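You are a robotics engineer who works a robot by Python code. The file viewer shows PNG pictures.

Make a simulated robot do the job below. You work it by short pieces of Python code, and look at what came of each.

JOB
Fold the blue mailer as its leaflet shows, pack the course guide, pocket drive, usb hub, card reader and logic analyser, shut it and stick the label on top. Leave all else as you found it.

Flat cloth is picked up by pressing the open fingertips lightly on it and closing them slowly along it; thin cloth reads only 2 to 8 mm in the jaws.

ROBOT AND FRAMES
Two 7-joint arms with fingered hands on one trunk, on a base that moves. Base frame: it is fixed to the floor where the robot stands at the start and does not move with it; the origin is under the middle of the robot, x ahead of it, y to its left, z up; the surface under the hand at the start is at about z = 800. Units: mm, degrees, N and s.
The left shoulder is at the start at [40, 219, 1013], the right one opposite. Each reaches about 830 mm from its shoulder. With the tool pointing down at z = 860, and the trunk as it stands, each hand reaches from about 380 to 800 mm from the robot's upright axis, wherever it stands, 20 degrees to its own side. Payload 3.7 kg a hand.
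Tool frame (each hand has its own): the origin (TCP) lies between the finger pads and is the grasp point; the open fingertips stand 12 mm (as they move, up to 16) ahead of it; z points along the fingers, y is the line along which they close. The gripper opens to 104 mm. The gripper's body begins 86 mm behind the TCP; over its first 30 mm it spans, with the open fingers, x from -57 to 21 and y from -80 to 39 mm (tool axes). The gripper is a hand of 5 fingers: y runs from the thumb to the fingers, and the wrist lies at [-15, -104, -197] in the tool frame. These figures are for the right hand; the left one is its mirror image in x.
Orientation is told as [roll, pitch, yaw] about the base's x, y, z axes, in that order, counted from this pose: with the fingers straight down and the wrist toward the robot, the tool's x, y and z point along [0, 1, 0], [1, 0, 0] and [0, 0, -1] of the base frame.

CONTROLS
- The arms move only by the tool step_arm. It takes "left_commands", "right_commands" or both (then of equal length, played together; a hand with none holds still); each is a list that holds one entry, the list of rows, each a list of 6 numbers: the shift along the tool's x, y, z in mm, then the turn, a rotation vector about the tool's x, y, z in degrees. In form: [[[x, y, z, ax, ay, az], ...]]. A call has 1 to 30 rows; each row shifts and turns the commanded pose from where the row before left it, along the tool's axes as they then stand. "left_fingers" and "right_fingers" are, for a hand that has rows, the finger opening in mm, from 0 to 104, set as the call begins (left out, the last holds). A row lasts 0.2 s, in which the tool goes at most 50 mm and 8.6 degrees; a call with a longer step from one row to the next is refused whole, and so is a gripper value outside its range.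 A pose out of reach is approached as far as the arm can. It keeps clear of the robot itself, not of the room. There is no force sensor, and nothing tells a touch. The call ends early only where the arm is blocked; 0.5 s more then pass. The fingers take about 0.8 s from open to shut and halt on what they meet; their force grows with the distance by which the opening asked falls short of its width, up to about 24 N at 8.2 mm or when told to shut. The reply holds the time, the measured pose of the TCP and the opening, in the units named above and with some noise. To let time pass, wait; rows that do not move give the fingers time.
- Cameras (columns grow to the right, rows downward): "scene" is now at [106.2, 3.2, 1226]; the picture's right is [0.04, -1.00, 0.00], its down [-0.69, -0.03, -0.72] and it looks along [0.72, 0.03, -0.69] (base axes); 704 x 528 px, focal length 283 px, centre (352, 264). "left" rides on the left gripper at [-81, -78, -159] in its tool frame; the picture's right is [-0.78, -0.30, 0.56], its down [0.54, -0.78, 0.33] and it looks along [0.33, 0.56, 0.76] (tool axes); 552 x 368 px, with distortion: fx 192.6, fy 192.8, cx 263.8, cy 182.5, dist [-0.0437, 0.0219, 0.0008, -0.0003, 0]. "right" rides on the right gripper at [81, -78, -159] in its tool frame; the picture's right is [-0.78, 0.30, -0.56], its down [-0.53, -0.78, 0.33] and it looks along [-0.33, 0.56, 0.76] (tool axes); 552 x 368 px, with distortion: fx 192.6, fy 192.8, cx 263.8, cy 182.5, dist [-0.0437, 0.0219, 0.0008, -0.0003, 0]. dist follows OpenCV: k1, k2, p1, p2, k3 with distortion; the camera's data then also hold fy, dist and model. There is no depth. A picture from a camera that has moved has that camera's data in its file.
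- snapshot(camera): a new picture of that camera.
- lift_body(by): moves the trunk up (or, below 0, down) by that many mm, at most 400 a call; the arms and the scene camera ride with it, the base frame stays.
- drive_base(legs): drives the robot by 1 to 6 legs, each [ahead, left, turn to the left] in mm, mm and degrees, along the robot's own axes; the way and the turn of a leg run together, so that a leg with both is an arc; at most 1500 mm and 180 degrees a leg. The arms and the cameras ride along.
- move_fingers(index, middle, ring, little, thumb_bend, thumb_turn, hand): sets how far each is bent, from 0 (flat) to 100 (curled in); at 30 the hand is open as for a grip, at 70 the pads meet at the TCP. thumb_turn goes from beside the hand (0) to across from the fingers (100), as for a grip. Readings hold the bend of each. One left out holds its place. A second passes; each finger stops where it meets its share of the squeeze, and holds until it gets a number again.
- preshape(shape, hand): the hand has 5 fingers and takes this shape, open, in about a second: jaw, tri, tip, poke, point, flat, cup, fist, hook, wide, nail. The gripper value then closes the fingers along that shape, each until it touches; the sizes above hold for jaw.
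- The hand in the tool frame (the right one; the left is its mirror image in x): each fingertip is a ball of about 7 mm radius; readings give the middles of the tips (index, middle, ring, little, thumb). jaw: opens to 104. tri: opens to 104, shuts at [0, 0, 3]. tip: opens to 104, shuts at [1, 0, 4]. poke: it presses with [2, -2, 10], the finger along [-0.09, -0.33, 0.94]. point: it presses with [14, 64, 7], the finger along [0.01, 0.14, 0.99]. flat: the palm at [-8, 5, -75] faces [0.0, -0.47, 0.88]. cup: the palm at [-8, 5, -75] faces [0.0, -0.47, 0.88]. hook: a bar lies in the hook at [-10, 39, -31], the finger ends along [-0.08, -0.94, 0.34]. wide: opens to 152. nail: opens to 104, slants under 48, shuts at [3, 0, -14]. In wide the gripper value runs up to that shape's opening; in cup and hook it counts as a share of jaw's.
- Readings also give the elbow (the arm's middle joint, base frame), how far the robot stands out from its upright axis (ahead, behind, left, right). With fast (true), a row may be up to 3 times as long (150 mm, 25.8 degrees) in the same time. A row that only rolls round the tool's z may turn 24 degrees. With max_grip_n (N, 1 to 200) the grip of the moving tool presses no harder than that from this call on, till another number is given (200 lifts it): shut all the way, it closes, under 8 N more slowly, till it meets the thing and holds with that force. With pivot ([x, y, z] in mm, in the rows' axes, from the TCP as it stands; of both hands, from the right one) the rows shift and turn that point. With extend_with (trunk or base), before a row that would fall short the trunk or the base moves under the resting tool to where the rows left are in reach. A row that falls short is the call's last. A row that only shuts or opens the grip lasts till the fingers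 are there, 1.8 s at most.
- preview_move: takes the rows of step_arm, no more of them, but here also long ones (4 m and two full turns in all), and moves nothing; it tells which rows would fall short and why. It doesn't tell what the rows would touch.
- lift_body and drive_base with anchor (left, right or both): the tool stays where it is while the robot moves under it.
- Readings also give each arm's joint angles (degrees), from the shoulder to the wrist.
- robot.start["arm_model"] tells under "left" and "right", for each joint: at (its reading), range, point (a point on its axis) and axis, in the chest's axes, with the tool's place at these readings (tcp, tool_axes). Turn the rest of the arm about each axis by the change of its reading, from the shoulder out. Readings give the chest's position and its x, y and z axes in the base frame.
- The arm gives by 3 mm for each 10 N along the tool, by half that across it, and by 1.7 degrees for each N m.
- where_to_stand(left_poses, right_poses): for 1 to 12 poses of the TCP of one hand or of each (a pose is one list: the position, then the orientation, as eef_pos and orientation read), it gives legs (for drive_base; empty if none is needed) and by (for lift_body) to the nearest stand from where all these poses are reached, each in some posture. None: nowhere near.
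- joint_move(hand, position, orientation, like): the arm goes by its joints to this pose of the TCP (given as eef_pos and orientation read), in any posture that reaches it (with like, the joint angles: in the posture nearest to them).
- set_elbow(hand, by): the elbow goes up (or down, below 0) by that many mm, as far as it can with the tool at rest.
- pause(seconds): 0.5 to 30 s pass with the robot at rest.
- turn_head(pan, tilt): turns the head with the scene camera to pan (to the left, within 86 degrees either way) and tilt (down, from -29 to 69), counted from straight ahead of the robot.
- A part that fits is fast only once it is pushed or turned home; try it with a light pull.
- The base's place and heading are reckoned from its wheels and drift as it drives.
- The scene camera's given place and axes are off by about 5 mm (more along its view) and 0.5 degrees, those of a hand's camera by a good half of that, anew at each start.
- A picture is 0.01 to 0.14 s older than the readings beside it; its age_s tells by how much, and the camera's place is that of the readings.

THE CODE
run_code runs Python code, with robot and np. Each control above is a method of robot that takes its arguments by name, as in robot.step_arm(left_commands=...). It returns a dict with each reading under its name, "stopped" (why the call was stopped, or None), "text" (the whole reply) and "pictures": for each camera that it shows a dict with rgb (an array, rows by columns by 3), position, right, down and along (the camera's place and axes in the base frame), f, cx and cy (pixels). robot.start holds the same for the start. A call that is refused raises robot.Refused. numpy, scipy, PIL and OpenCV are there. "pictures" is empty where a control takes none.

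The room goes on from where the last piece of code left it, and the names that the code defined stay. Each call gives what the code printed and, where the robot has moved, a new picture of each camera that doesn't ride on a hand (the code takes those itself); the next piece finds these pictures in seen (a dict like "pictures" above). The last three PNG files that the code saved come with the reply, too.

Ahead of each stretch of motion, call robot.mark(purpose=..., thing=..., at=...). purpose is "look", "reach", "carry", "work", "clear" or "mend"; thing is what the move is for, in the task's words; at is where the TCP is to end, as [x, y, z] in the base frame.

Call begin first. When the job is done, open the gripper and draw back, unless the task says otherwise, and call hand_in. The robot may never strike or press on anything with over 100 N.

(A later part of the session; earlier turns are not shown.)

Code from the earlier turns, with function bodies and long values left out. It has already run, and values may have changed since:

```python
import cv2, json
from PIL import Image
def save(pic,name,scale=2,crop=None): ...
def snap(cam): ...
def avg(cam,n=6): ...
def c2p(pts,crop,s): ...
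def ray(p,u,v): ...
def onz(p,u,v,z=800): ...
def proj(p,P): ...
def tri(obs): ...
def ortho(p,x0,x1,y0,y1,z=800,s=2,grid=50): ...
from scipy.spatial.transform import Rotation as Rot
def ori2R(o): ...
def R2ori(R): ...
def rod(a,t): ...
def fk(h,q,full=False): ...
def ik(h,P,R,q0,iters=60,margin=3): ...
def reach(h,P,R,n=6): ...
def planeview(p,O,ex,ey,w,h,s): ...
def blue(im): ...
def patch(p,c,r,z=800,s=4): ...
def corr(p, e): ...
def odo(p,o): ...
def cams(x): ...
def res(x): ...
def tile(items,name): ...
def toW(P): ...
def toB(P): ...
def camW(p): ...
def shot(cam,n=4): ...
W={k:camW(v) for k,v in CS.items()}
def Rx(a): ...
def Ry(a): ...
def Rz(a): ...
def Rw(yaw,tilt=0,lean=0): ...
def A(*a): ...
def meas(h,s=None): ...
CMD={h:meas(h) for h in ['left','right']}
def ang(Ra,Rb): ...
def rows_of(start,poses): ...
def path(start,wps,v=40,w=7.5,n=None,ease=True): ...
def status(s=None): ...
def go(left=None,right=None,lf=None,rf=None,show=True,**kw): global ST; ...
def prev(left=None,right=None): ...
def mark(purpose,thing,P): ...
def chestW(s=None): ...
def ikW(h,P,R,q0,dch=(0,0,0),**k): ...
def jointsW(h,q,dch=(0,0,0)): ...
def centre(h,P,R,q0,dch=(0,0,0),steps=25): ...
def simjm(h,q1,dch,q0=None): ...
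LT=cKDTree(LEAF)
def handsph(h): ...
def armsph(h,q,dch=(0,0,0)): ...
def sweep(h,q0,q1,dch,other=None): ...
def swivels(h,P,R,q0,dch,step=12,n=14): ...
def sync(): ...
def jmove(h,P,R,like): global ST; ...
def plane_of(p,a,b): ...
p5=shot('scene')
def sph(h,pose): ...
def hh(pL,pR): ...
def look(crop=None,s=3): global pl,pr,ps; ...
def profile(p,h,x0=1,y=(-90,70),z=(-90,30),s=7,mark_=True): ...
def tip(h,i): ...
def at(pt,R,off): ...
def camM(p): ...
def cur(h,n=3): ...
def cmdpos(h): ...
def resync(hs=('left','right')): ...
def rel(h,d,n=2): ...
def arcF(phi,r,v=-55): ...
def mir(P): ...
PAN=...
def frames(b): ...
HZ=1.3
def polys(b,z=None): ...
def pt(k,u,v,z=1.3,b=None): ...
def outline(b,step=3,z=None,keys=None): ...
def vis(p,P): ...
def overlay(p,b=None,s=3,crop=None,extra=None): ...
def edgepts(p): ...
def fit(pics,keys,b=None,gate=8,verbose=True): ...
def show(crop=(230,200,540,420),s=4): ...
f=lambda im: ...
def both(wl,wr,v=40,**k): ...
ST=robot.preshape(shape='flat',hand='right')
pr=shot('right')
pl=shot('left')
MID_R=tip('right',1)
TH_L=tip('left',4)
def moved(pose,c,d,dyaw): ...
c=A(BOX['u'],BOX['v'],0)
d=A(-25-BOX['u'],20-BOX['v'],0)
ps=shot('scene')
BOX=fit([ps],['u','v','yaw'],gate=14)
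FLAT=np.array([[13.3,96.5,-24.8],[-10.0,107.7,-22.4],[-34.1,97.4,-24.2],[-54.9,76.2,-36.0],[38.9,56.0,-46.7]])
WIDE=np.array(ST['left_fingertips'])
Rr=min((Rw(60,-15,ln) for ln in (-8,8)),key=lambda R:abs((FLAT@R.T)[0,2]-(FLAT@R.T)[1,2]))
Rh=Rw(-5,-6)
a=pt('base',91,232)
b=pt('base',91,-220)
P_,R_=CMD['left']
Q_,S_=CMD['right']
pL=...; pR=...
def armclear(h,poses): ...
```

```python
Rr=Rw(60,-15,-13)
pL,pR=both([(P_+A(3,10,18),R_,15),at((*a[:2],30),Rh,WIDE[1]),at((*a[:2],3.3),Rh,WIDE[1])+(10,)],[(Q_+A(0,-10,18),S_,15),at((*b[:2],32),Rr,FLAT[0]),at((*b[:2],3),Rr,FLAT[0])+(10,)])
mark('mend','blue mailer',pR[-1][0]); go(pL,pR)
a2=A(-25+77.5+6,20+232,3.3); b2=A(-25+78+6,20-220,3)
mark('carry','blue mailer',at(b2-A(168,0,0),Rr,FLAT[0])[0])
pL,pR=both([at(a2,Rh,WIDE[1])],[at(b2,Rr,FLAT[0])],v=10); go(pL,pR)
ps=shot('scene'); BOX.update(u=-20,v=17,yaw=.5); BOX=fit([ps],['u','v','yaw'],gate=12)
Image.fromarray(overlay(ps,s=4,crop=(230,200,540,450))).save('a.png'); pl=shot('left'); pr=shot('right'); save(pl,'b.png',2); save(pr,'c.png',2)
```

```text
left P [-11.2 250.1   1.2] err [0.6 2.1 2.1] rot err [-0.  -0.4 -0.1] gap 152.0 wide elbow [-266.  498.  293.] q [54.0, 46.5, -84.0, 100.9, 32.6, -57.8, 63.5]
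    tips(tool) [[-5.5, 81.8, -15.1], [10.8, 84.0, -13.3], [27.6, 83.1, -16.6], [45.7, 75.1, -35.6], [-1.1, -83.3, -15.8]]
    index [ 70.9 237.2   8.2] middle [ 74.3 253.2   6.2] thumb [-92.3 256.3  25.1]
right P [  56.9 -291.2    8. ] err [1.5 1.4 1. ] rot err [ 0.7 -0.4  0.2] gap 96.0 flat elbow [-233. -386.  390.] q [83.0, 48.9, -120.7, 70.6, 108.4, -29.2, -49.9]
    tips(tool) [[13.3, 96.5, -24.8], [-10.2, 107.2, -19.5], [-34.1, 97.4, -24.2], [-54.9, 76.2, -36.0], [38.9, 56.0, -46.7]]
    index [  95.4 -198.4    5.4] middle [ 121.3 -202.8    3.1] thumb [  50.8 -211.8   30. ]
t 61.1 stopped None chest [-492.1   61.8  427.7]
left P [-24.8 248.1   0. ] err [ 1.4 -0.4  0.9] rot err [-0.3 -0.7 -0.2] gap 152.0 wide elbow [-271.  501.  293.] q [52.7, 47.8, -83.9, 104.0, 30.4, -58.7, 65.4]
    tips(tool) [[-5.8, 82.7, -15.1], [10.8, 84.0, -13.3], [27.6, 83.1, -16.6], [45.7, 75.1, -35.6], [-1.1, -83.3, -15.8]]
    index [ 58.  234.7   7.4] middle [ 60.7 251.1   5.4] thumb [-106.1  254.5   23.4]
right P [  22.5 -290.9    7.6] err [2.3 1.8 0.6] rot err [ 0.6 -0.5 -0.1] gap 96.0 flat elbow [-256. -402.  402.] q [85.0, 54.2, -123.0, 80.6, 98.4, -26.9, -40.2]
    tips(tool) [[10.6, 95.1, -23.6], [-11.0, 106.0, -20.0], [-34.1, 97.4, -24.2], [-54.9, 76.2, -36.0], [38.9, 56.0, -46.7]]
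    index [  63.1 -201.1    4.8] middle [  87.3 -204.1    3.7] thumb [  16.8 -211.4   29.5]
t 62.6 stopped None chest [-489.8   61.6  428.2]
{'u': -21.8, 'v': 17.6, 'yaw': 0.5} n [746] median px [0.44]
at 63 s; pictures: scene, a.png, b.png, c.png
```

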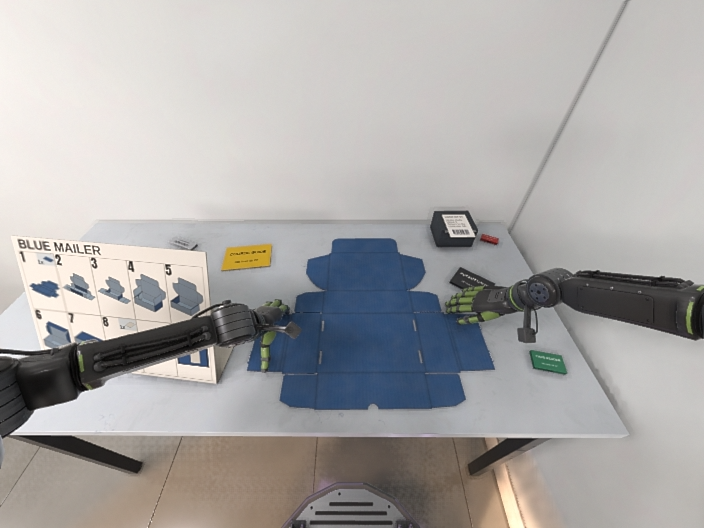

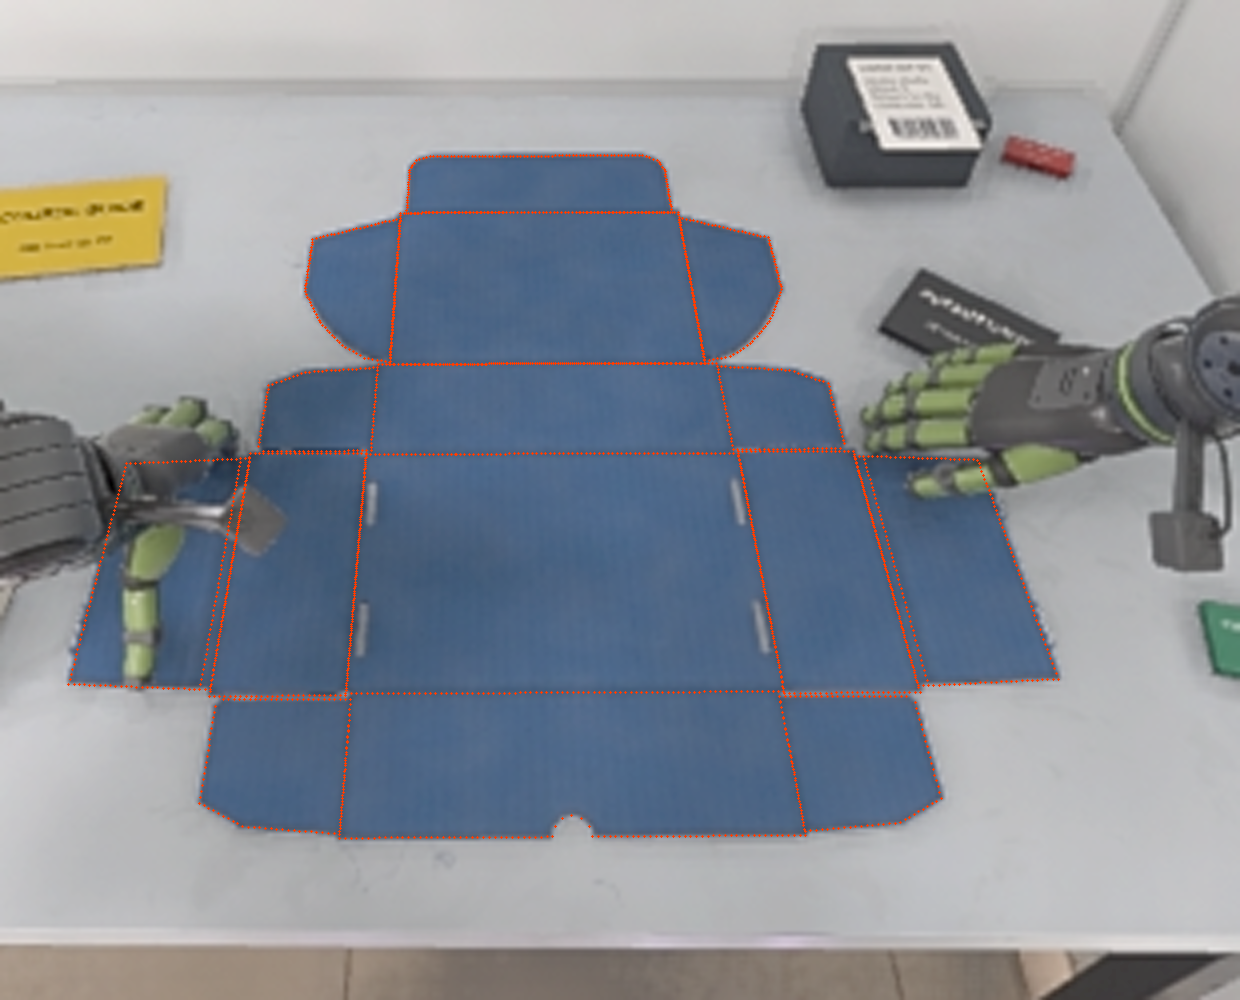

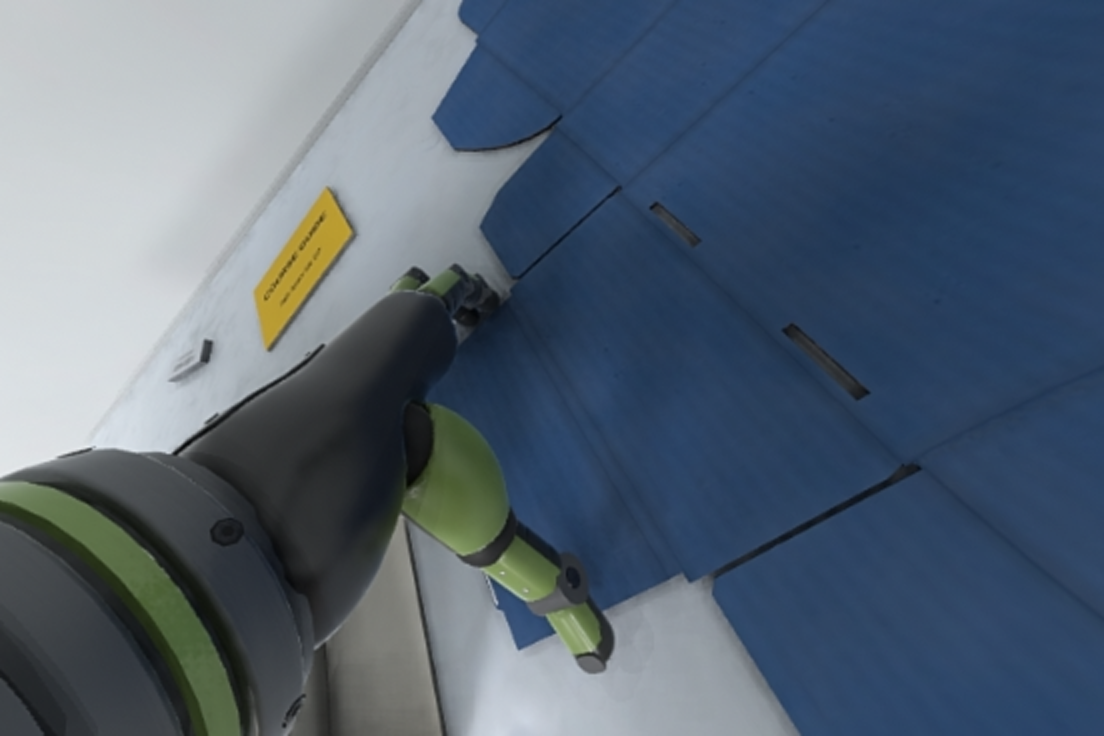

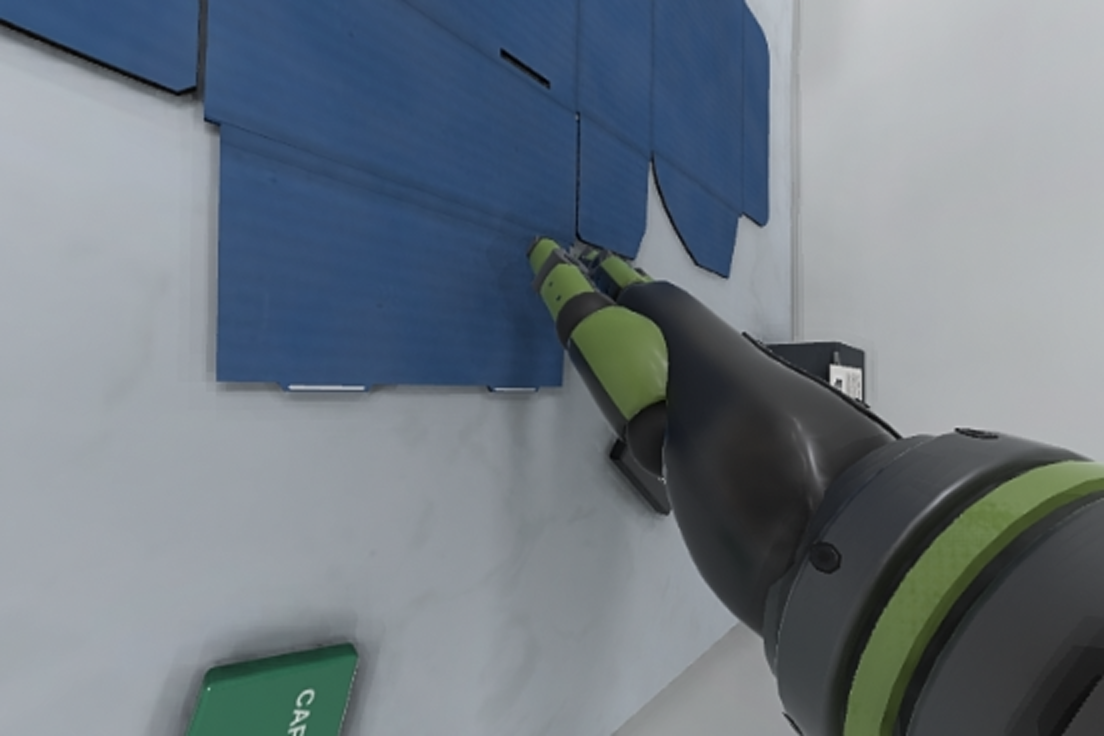

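```python
go(rel('left',(-1,0,-2),1),rel('right',(-4,0,-2),1),show=False)
c0=chestW()[0]; rb0=ST['robot x, y, heading']
ST=robot.drive_base(legs=[[-166,0,0]]); print(ST['robot x, y, heading'],ST['stopped'])
dh=ST['robot x, y, heading'][2]-rb0[2]
for h in CMD: CMD[h]=(CMD[h][0],Rz(dh)@CMD[h][1])
resync(); status()
ps=shot('scene'); BOX.update(u=-185,v=17,yaw=0); BOX=fit([ps],['u','v','yaw'],gate=12)
Image.fromarray(overlay(ps,s=4,crop=(200,160,540,450))).save('a.png'); pl=shot('left'); pr=shot('right')
Image.fromarray(np.vstack([f(ortho(p,-270,-190,-300,300,z=-2,s=2.5,grid=20)) for p in (ps,pr,pl)])).save('b.png')
```

```text
[-314.8, 24.2, 6.6] None
left P [-194.7  246.2    1. ] err [-0.6 -0.5  0.1] rot err [-0.2 -1.3 -0.1] gap 151.3 wide elbow [-440.  503.  288.] q [52.3, 47.8, -83.9, 104.2, 29.4, -58.5, 66.0]
    tips(tool) [[-6.1, 82.3, -13.4], [11.1, 83.1, -12.6], [27.6, 83.1, -16.6], [44.9, 77.4, -36.8], [-0.6, -84.7, -14.4]]
    index [-112.5  232.2    7.6] middle [-110.1  249.2    6.7] thumb [-277.6  253.7   22.3]
right P [-151.9 -290.3    7.4] err [ 0.9  0.3 -2.7] rot err [ 1.3 -0.9  0.7] gap 0.0 flat elbow [-427. -405.  398.] q [84.4, 55.1, -122.4, 81.2, 99.1, -26.3, -41.7]
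    tips(tool) [[11.2, 96.6, -23.0], [-9.3, 107.0, -19.5], [-34.1, 97.4, -24.2], [-54.9, 76.2, -36.0], [38.9, 56.0, -46.7]]
    index [-111.6 -198.9    4.9] middle [ -88.5 -201.5    3.9] thumb [-158.3 -211.1   30.2]
t 67.6 stopped None chest [-660.9   62.6  426.4]
{'u': -189.4, 'v': 11.2, 'yaw': 3.7} n [457] median px [0.28]
at 68 s; pictures: scene, a.png, b.png
```

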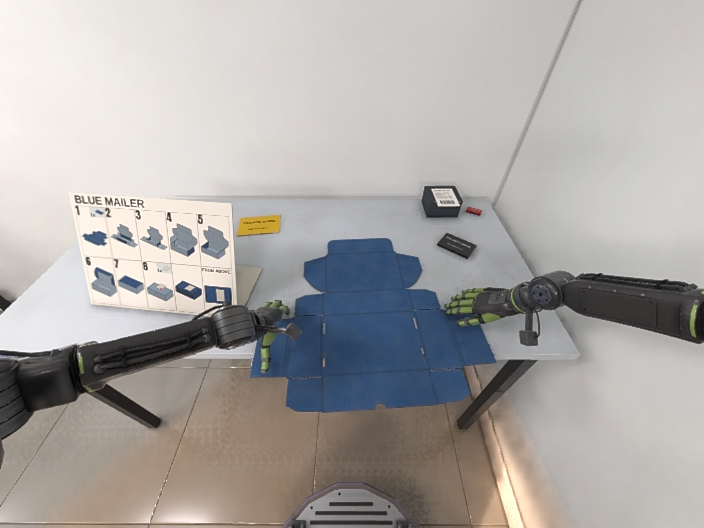

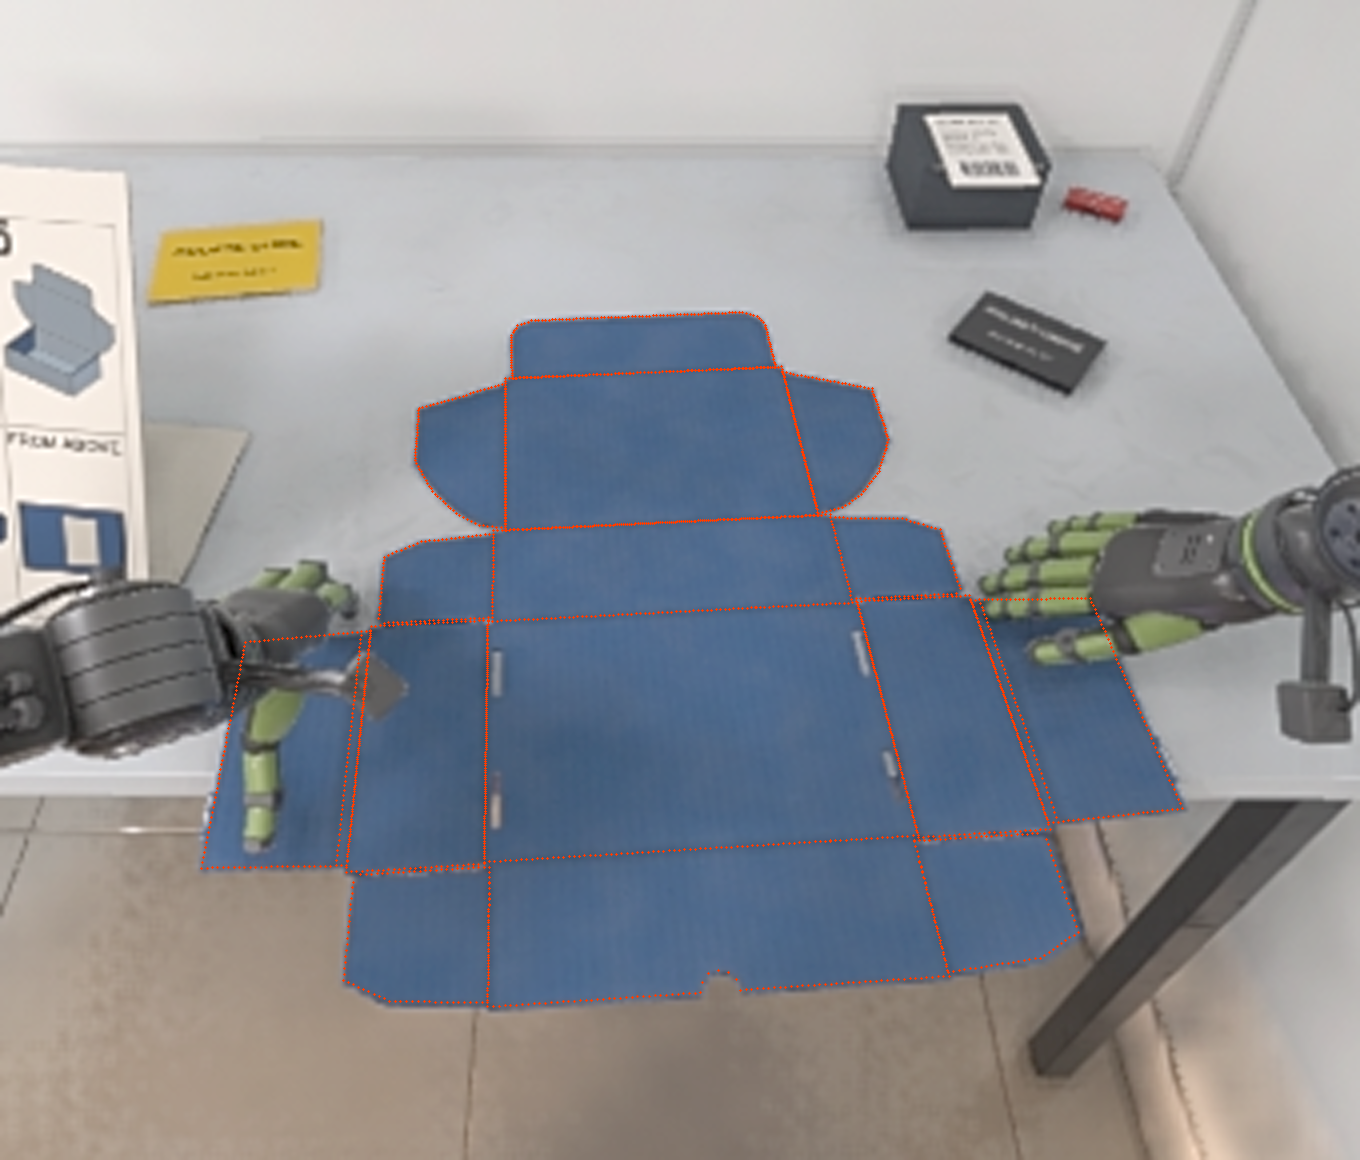

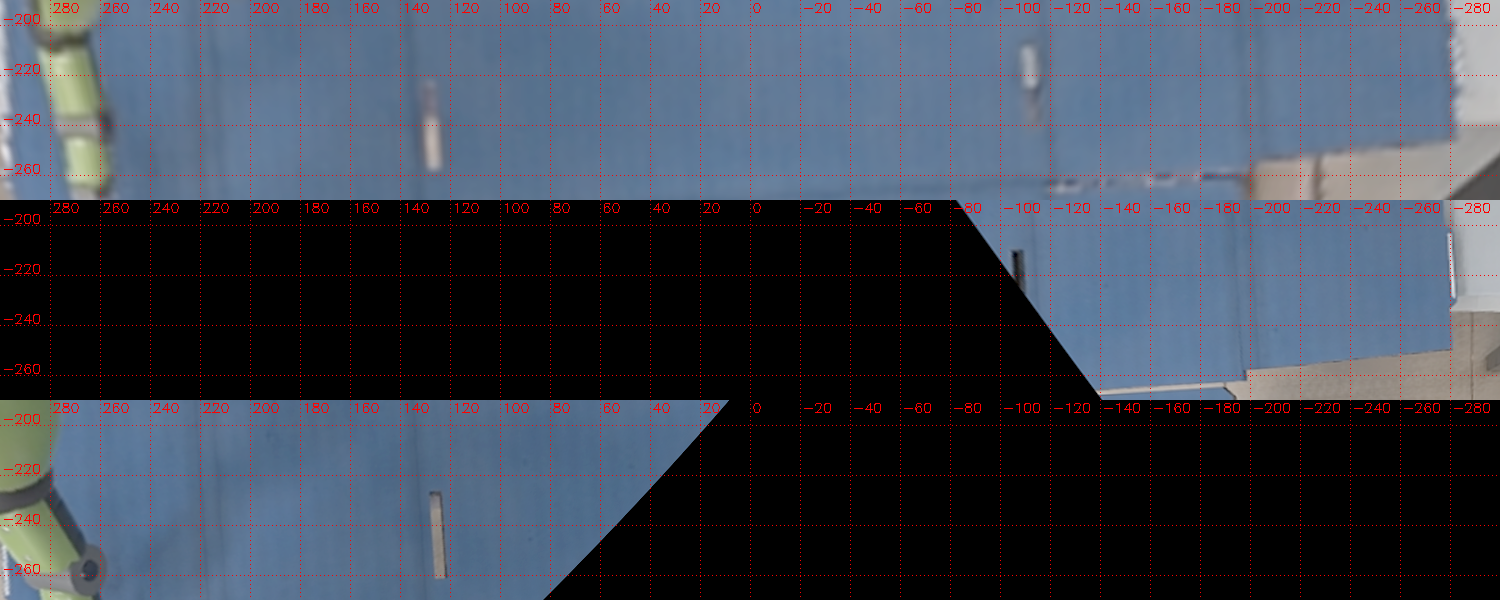

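```python
mark('carry','blue mailer',CMD['right'][0]+A(-22,0,0))
go(right=path(CMD['right'],[(CMD['right'][0]+A(-22,0,-2),CMD['right'][1])],v=9))
ps=shot('scene'); BOX.update(u=-195,yaw=1); BOX=fit([ps],['u','v','yaw'],gate=10)
LM=dict(drive=((172,-285),12,75,W['pr0']),guide=((290,420),3,100,p5),plate=((66,345),1,25,p5))
LM['drive']=((172,-285),12,75,W['p0'])
def drift(p,keys=None,rng_=20):
    out={}
    for k,(c,z,r_,ref) in LM.items():
        if keys and k not in keys: continue
        g=lambda im:cv2.GaussianBlur(im.astype(np.float32),(0,0),3)
        a_=g(patch(ref,c,r_,z,2)); b_=g(patch(p,c,r_+rng_,z,2))
        _,mx,_,loc=cv2.minMaxLoc(cv2.matchTemplate(b_,a_,cv2.TM_CCOEFF_NORMED)); out[k]=(-(loc[1]-2*rng_)/2,-(loc[0]-2*rng_)/2,round(mx,2))
    return out
print(drift(ps))
Image.fromarray(overlay(ps,s=4,crop=(200,160,540,450))).save('a.png')
Image.fromarray(f(ortho(ps,-300,480,-520,800,z=-2,s=1.2,grid=50))).save('b.png')
```

```text
left P [-194.   248.8    0.7] err [ 0.2  2.  -0.2] rot err [-0.1 -1.3 -0.1] gap 151.6 wide elbow [-440.  503.  290.] q [52.3, 48.1, -83.8, 104.7, 29.2, -58.8, 66.1]
    tips(tool) [[-6.1, 82.3, -13.4], [11.1, 83.1, -12.6], [27.6, 83.1, -16.6], [44.9, 77.4, -36.8], [-0.6, -84.7, -14.4]]
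    index [-111.8  234.7    7.3] middle [-109.4  251.7    6.4] thumb [-276.9  256.2   22. ]
right P [-171.  -289.8    6.8] err [ 3.7  0.8 -1.3] rot err [ 2.3 -1.5  0.3] gap 0.0 flat elbow [-448. -419.  400.] q [84.3, 59.2, -122.2, 87.3, 92.3, -25.0, -35.9]
    tips(tool) [[10.5, 94.3, -23.1], [-10.5, 105.8, -19.5], [-34.1, 97.4, -24.2], [-54.9, 76.2, -36.0], [38.9, 56.0, -46.7]]
    index [-130.7 -200.9    7. ] middle [-106.6 -203.     5.9] thumb [-177.2 -211.    30.9]
t 68.9 stopped None chest [-658.3   62.7  425.6]
{'u': -196.3, 'v': 14.4, 'yaw': 1.1} n [464] median px [0.28]
{'drive': (-1.0, -0.5, 0.95), 'guide': (-0.5, -2.0, 0.87), 'plate': (-1.5, 0.0, 0.91)}
at 69 s; pictures: scene, a.png, b.png
```

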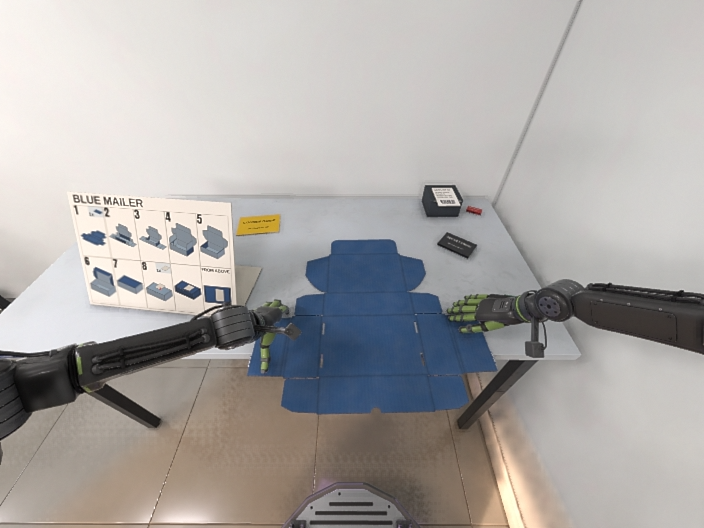

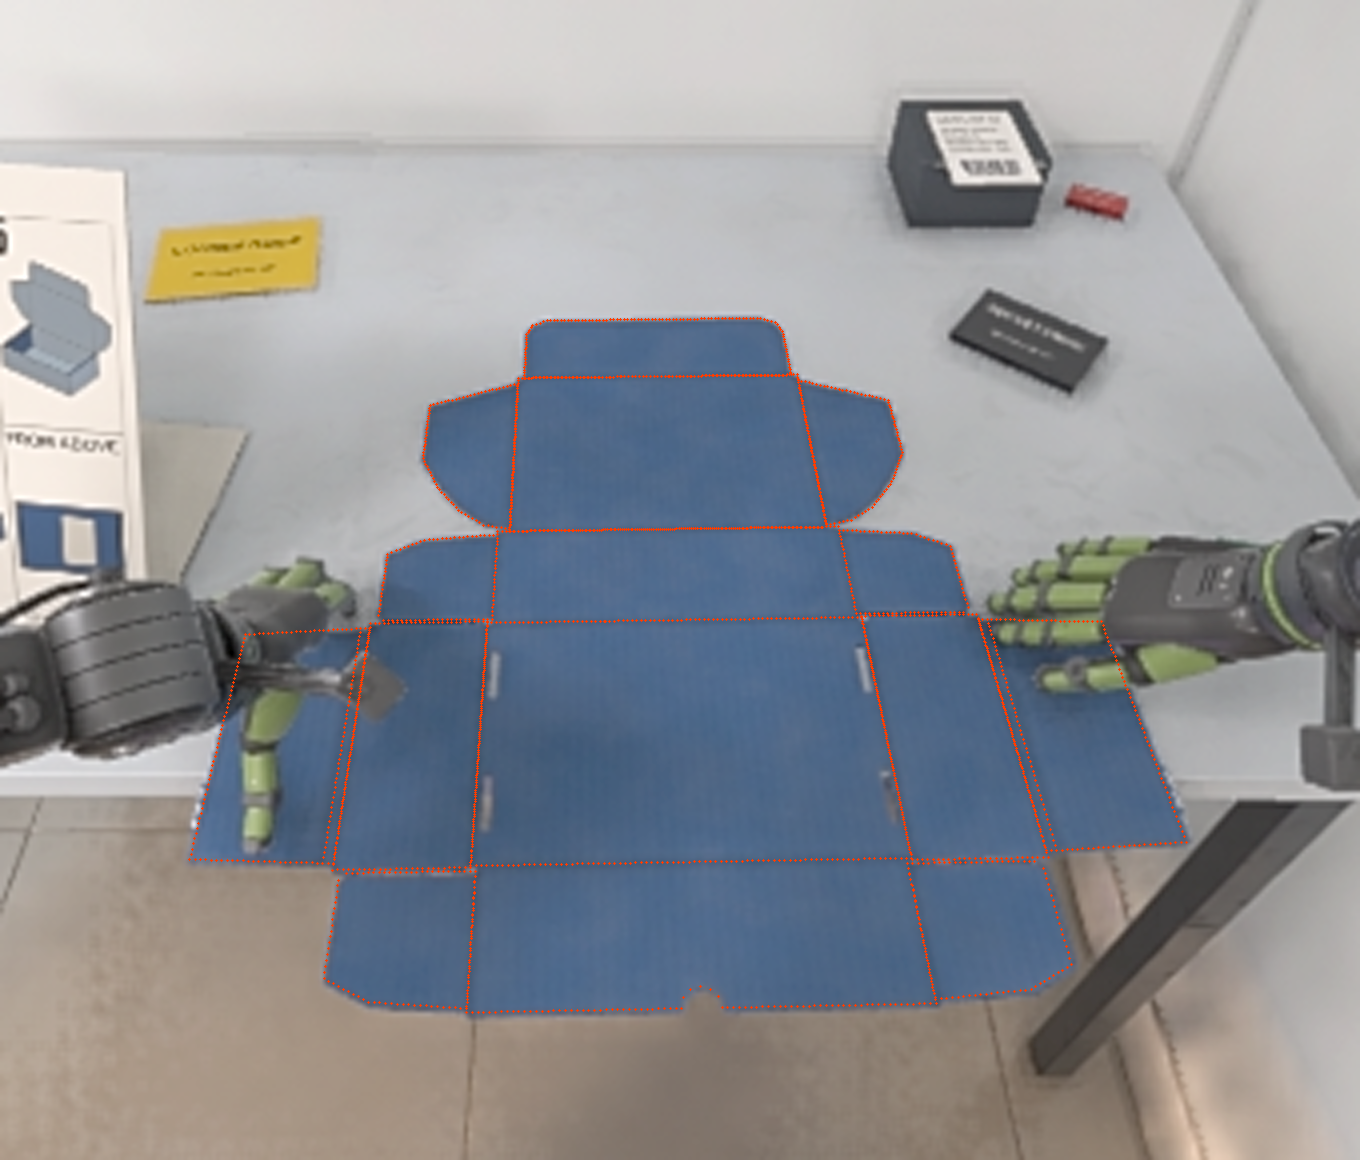

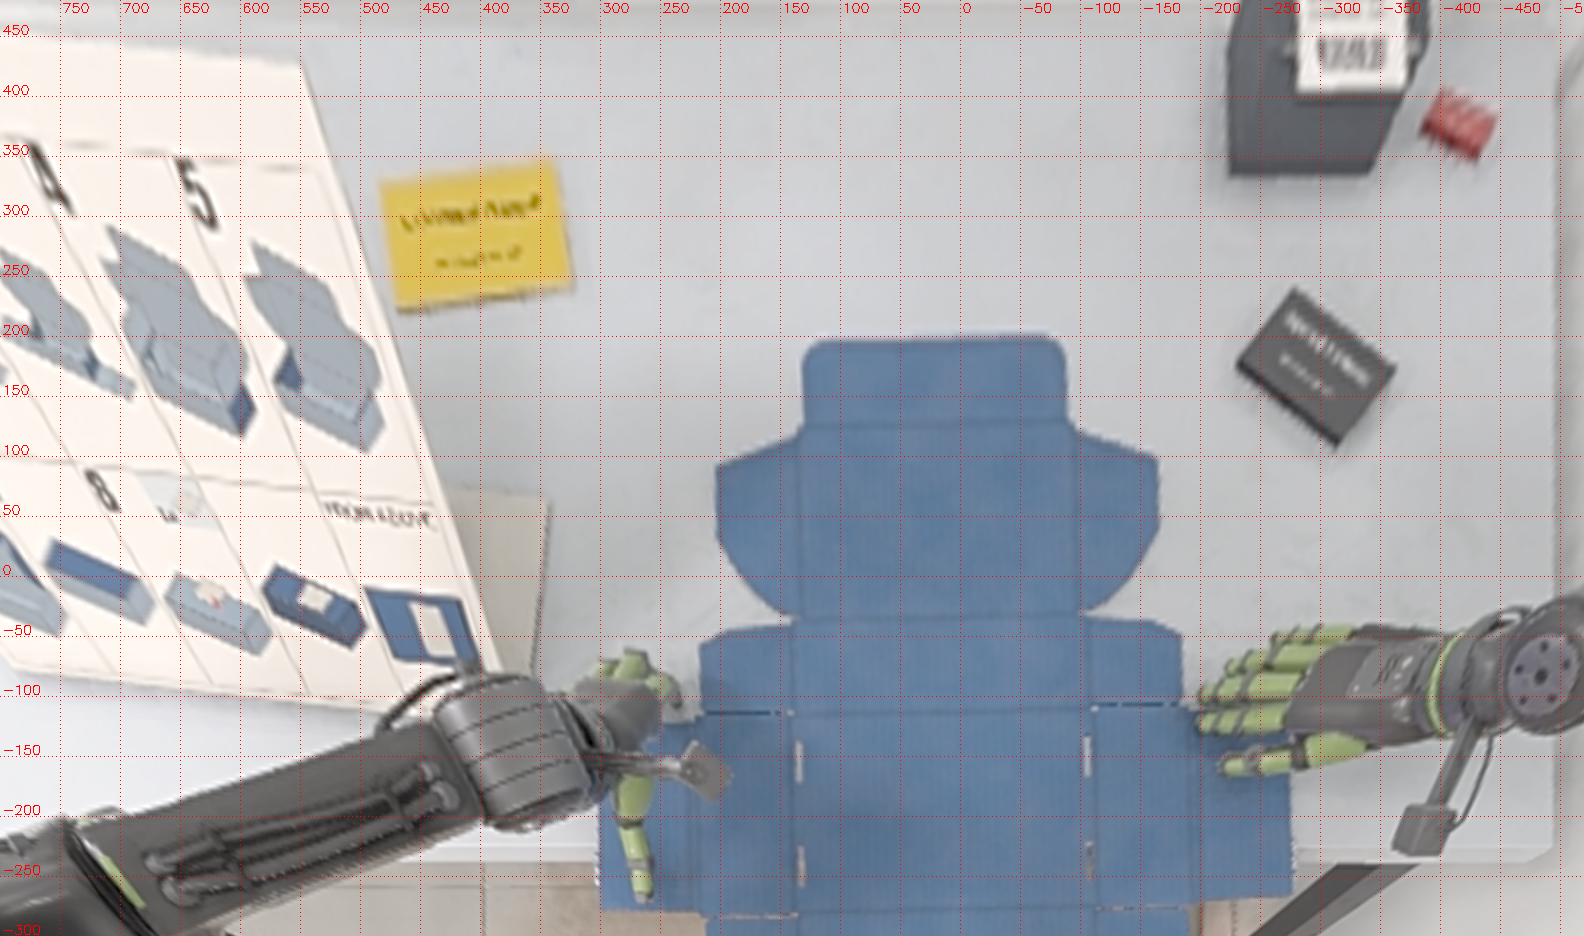

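```python
UE=-227; ZTAB=-2.0
Rh=Rw(-50+1,1.0); Rr=Rw(65,0,0)
a=pt('base',-69,106); b=pt('base',190,-222)
mark('reach','back wall of the blue mailer',at((*b[:2],14),Rr,FLAT[1])[0])
P_,R_=CMD['left']; Q_,S_=CMD['right']
pL,pR=both([(P_+A(4,-8,22),R_,15),at((*a[:2],28),Rh,WIDE[4]),at((*a[:2],11),Rh,WIDE[4])+(9,)],[(Q_+A(4,-3,16),S_,15),at((*b[:2],16),Rr,FLAT[1])+(25,)])
prev(pL,pR); print(armclear('left',pL),armclear('right',pR))
go(pL,pR)
for h in CMD: print(h,cmdpos(h)-CMD[h][0],cur(h)[0]-CMD[h][0],np.degrees(Rot.from_matrix(cur(h)[1]@CMD[h][1].T).as_rotvec()))
```

```text
right hand would fall short: row 10, 11 (row 10: the arm is stretched; short by 6.0 mm and 1.0 degrees; the last pose is in reach with the trunk moved by -100.0 mm; with extend_with the robot looks for a place from which the rows are in reach)
left fingertips at the last pose, as now bent (base frame): [[192.0, 9.0, 814.0], [204.0, 21.0, 813.0], [215.0, 34.0, 817.0], [221.0, 51.0, 837.0], [72.0, 124.0, 809.0]]
right fingertips at the last pose, as now bent (base frame): [[353.0, -169.0, 819.0], [376.0, -164.0, 816.0], [394.0, -180.0, 820.0], [409.0, -207.0, 832.0], [312.0, -197.0, 842.0]]
(array([ 74.,  80.,  99., 137., 180., 224., 245., 244., 241., 238., 237.]), array([ 58.,  28., -93.,  96.,  38., -43.,  35.])) (array([59., 57., 57., 59., 62., 68., 78., 95., 93., 86., 91.]), array([ 67.,  34., -97.,  24., 142., -60., -96.]))
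left P [-214.6   53.6    2.7] err [-1.9 -1.9  5.2] rot err [-0.1 -1.4 -0. ] gap 151.6 wide elbow [-380.  418.  272.] q [57.7, 28.4, -92.5, 97.7, 35.0, -43.3, 36.8]
    tips(tool) [[-6.1, 82.3, -13.4], [9.7, 82.7, -13.2], [27.6, 83.1, -16.6], [44.9, 77.4, -36.8], [-0.6, -84.7, -14.4]]
    index [-165.8  -12.3   18.9] middle [-153.6   -2.2   18.9] thumb [-271.   117.4   14.1]
right P [ -73.1 -299.5   -1.8] err [-16.5  -2.2   4.6] rot err [-0.4 -1.1 -0.1] gap 96.3 flat elbow [-362. -299.  312.] q [66.0, 30.3, -90.7, 15.0, 138.1, -65.7, -99.2]
    tips(tool) [[11.8, 96.0, -25.3], [-10.5, 105.8, -19.5], [-34.1, 97.4, -24.2], [-54.9, 76.2, -36.0], [38.9, 56.0, -46.7]]
    index [ -43.6 -207.3   23.4] middle [ -19.2 -207.9   18.1] thumb [ -85.5 -231.9   44.2]
t 71.6 stopped None chest [-657.7   60.3  427.2]
left [-0.38  0.04  5.22] [-0.4  -0.71  5.16] [-0.16 -1.42  0.06]
right [-16.64   1.11   6.26] [-14.8   -1.81   5.72] [-0.31 -1.12  0.  ]
at 72 s; pictures: scene
```

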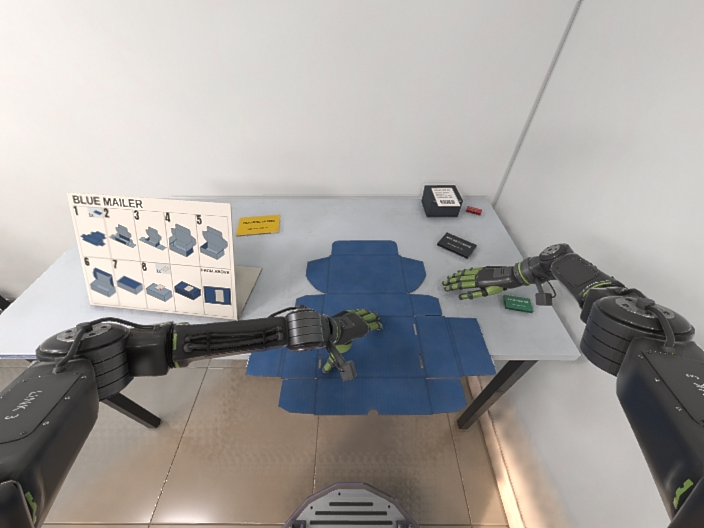

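```python
def fullsync(hs=('left','right')):
    for h in hs:
        CMD[h]=(CMD[h][0],cur(h)[1]); CMD[h]=(cmdpos(h),CMD[h][1])
def run(left=None,right=None,**k):
    n=max(len(left or []),len(right or [])); a={}
    for h,p in (('left',left),('right',right)):
        if p:
            p=list(p)+[p[-1]]*(n-len(p))
            if n>30: p=[p[i] for i in np.linspace(0,n-1,30).round().astype(int)]
            a[h+'_commands']=[rows_of(CMD[h],p)]
    o=robot.preview_move(**a)
    if not o['text'].startswith('every row'): raise RuntimeError(o['text'])
    return go(left,right,**k)
fullsync()
WIDE=np.array(ST['left_fingertips'])
Rh=Rw(-49,0.5); hold0=at((*a[:2],4.5),Rh,WIDE[4]); print((hold0[0]+WIDE@Rh.T).round(1))
def rock(pose,deg,dz=0):
    c=A(UE,0,ZTAB); Rr_=Ry(-deg); return (Rr_@(pose[0]-c+A(0,0,dz))+c,Rr_@pose[1])
print((rock(hold0,15)[0]+WIDE@rock(hold0,15)[1].T).round(1))
mark('work','blue mailer',rock(hold0,15)[0])
run(path(CMD['left'],[hold0+(6,)])+[rock(hold0,d) for d in (2,5,9,13,15)])
def look(crop=(200,130,560,450),s=3.5,b=None):
    global ps,pl,pr
    ps=shot('scene'); pl=shot('left'); pr=shot('right')
    save(f(ps['rgb']),'a.png',s,crop); save(f(pl['rgb']),'b.png',2); save(f(pr['rgb']),'c.png',2)
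f=lambda im:(255*(im/255.)**.75).astype(np.uint8)
look()
```

```text
[[-162.   -10.6    5. ]
 [-149.8   -0.5    4.8]
 [-136.    10.9    8.2]
 [-126.8   26.7   28.3]
 [-267.4  119.     4.5]]
[[-166.   -10.6   21.6]
 [-154.2   -0.5   24.5]
 [-141.8   10.9   31.4]
 [-138.1   26.7   53.2]
 [-267.7  119.    -6.2]]
left P [-211.7   56.3   -2.6] err [-1.8  0.9  2.2] rot err [0.5 0.7 0.1] gap 151.2 wide elbow [-397.  419.  245.] q [50.3, 29.1, -90.1, 101.5, 11.6, -45.7, 43.6]
    tips(tool) [[-6.1, 82.3, -13.4], [10.7, 84.0, -13.3], [27.6, 83.1, -16.6], [44.9, 77.4, -36.8], [0.0, -83.4, -15.2]]
    index [-167.3   -9.9   22.6] middle [-154.    -0.1   26. ] thumb [-268.5  119.3   -1.5]
right P [ -73.  -297.1   -0.4] err [-0.3 -0.8  0.1] rot err [ 0.1 -0.3 -0.1] gap 96.3 flat elbow [-362. -301.  315.] q [65.9, 30.7, -90.5, 15.6, 138.2, -65.3, -99.4]
    tips(tool) [[11.8, 96.0, -25.3], [-10.5, 105.8, -19.5], [-34.1, 97.4, -24.2], [-54.9, 76.2, -36.0], [38.9, 56.0, -46.7]]
    index [ -43.7 -205.1   25.3] middle [ -19.2 -205.7   20.1] thumb [ -85.7 -229.8   45.7]
t 73.7 stopped None chest [-658.1   61.   425.8]
at 74 s; pictures: scene, a.png, b.png, c.png
```

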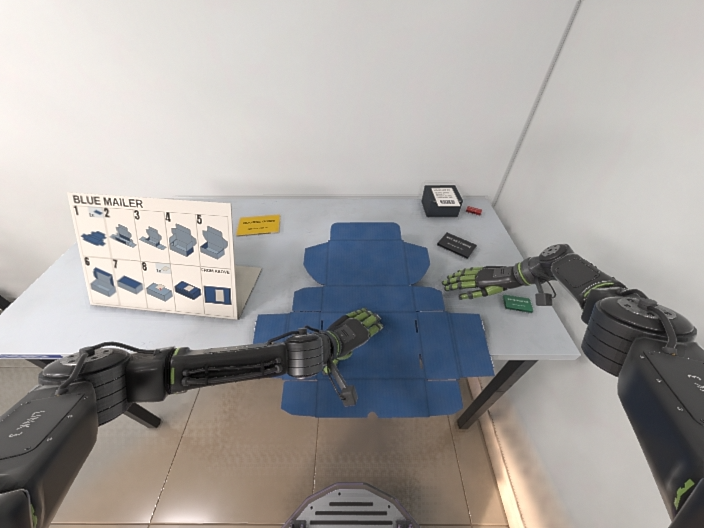

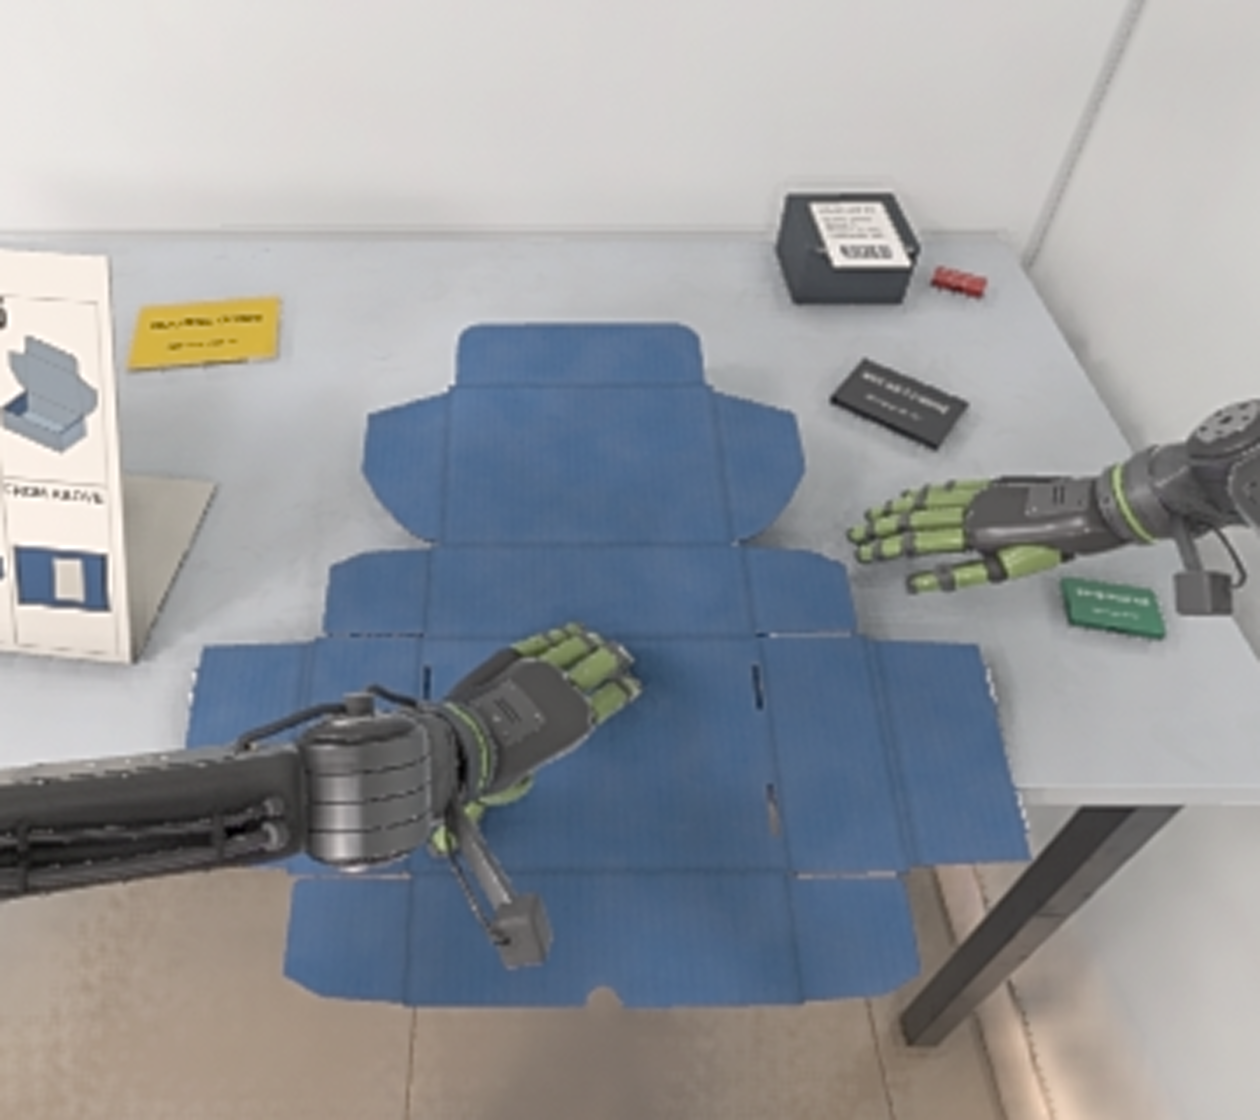

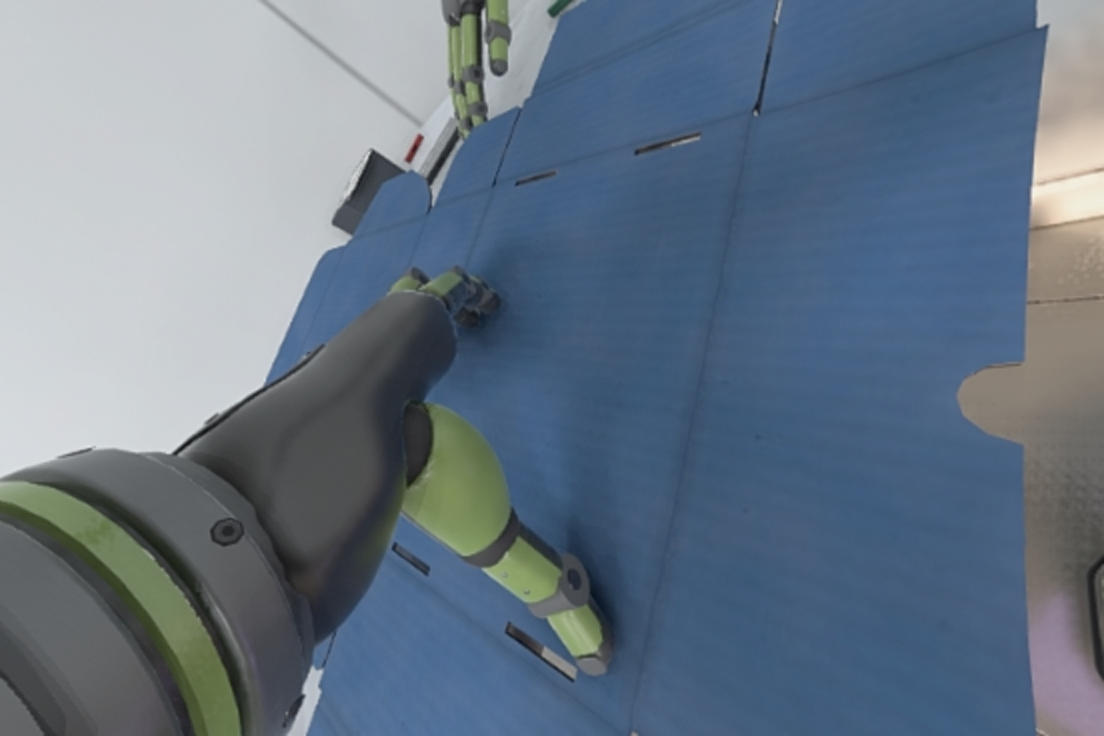

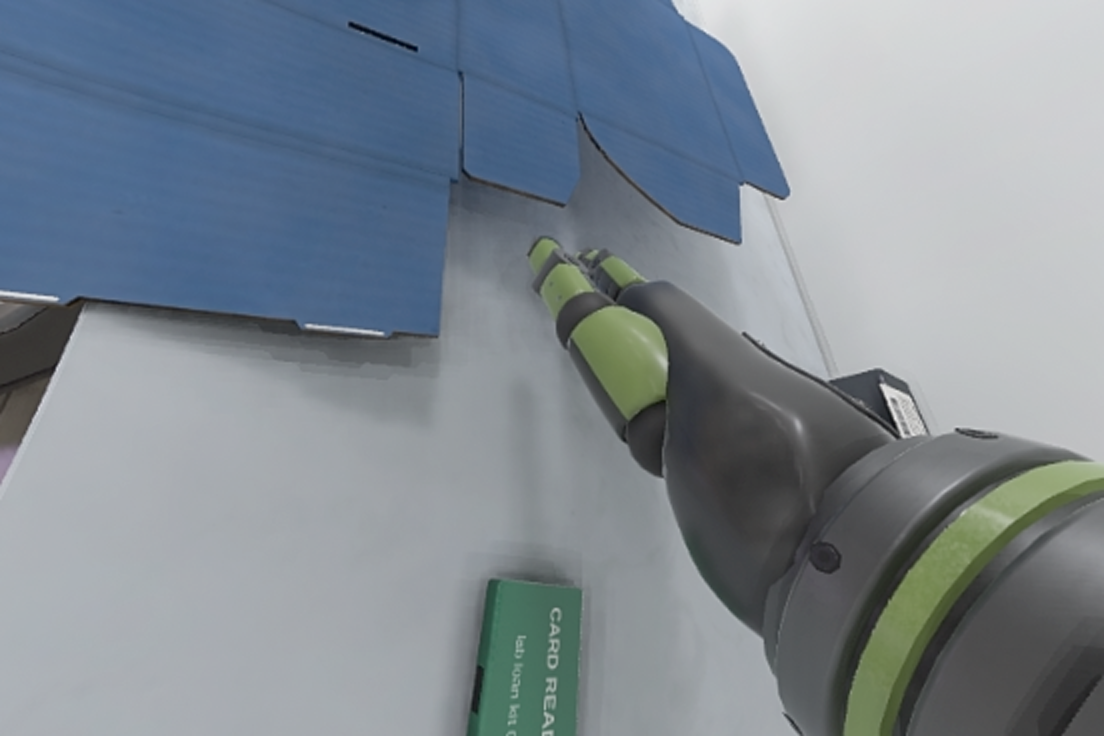

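```python
BOX['pitch']=11.
def frames(b):
    T_={}
    for k,(par,hp,ax,_) in PAN.items():
        if par is None:
            Rp=Ry(-b.get('pitch',0)); c=A(UE,0,ZTAB); T_[k]=(Rp@Rz(b['yaw']),Rp@(A(b['u'],b['v'],ZTAB+b.get('dz',0))-c)+c)
        else:
            Rp,tp=T_[par]; Rl=rod(A(*ax),np.radians(b[k])); h_=A(*hp,HZ); T_[k]=(Rp@Rl,Rp@(h_-Rl@h_)+tp)
    return T_
BOX=fit([ps,pl,pr],['pitch','u','v','yaw','B','lid'],gate=10)
show(crop=(200,160,540,450))
print(pt('eBR',141,-199),pt('wR',232,-183),pt('lid',160,-114),pt('lid',319,-114))
```

```text
{'pitch': 13.7, 'u': -199.7, 'v': 14.2, 'yaw': 0.5, 'B': -1.9, 'lid': -1.2} n [508, 349, 304] median px [0.55, 0.74, 0.63]
[ -61.84 -183.68   37.74] [  27.37 -166.96   55.01] [-43.91 -98.53  41.49] [112.31 -97.27  71.06]
at 74 s; pictures: a.png, b.png, c.png
```

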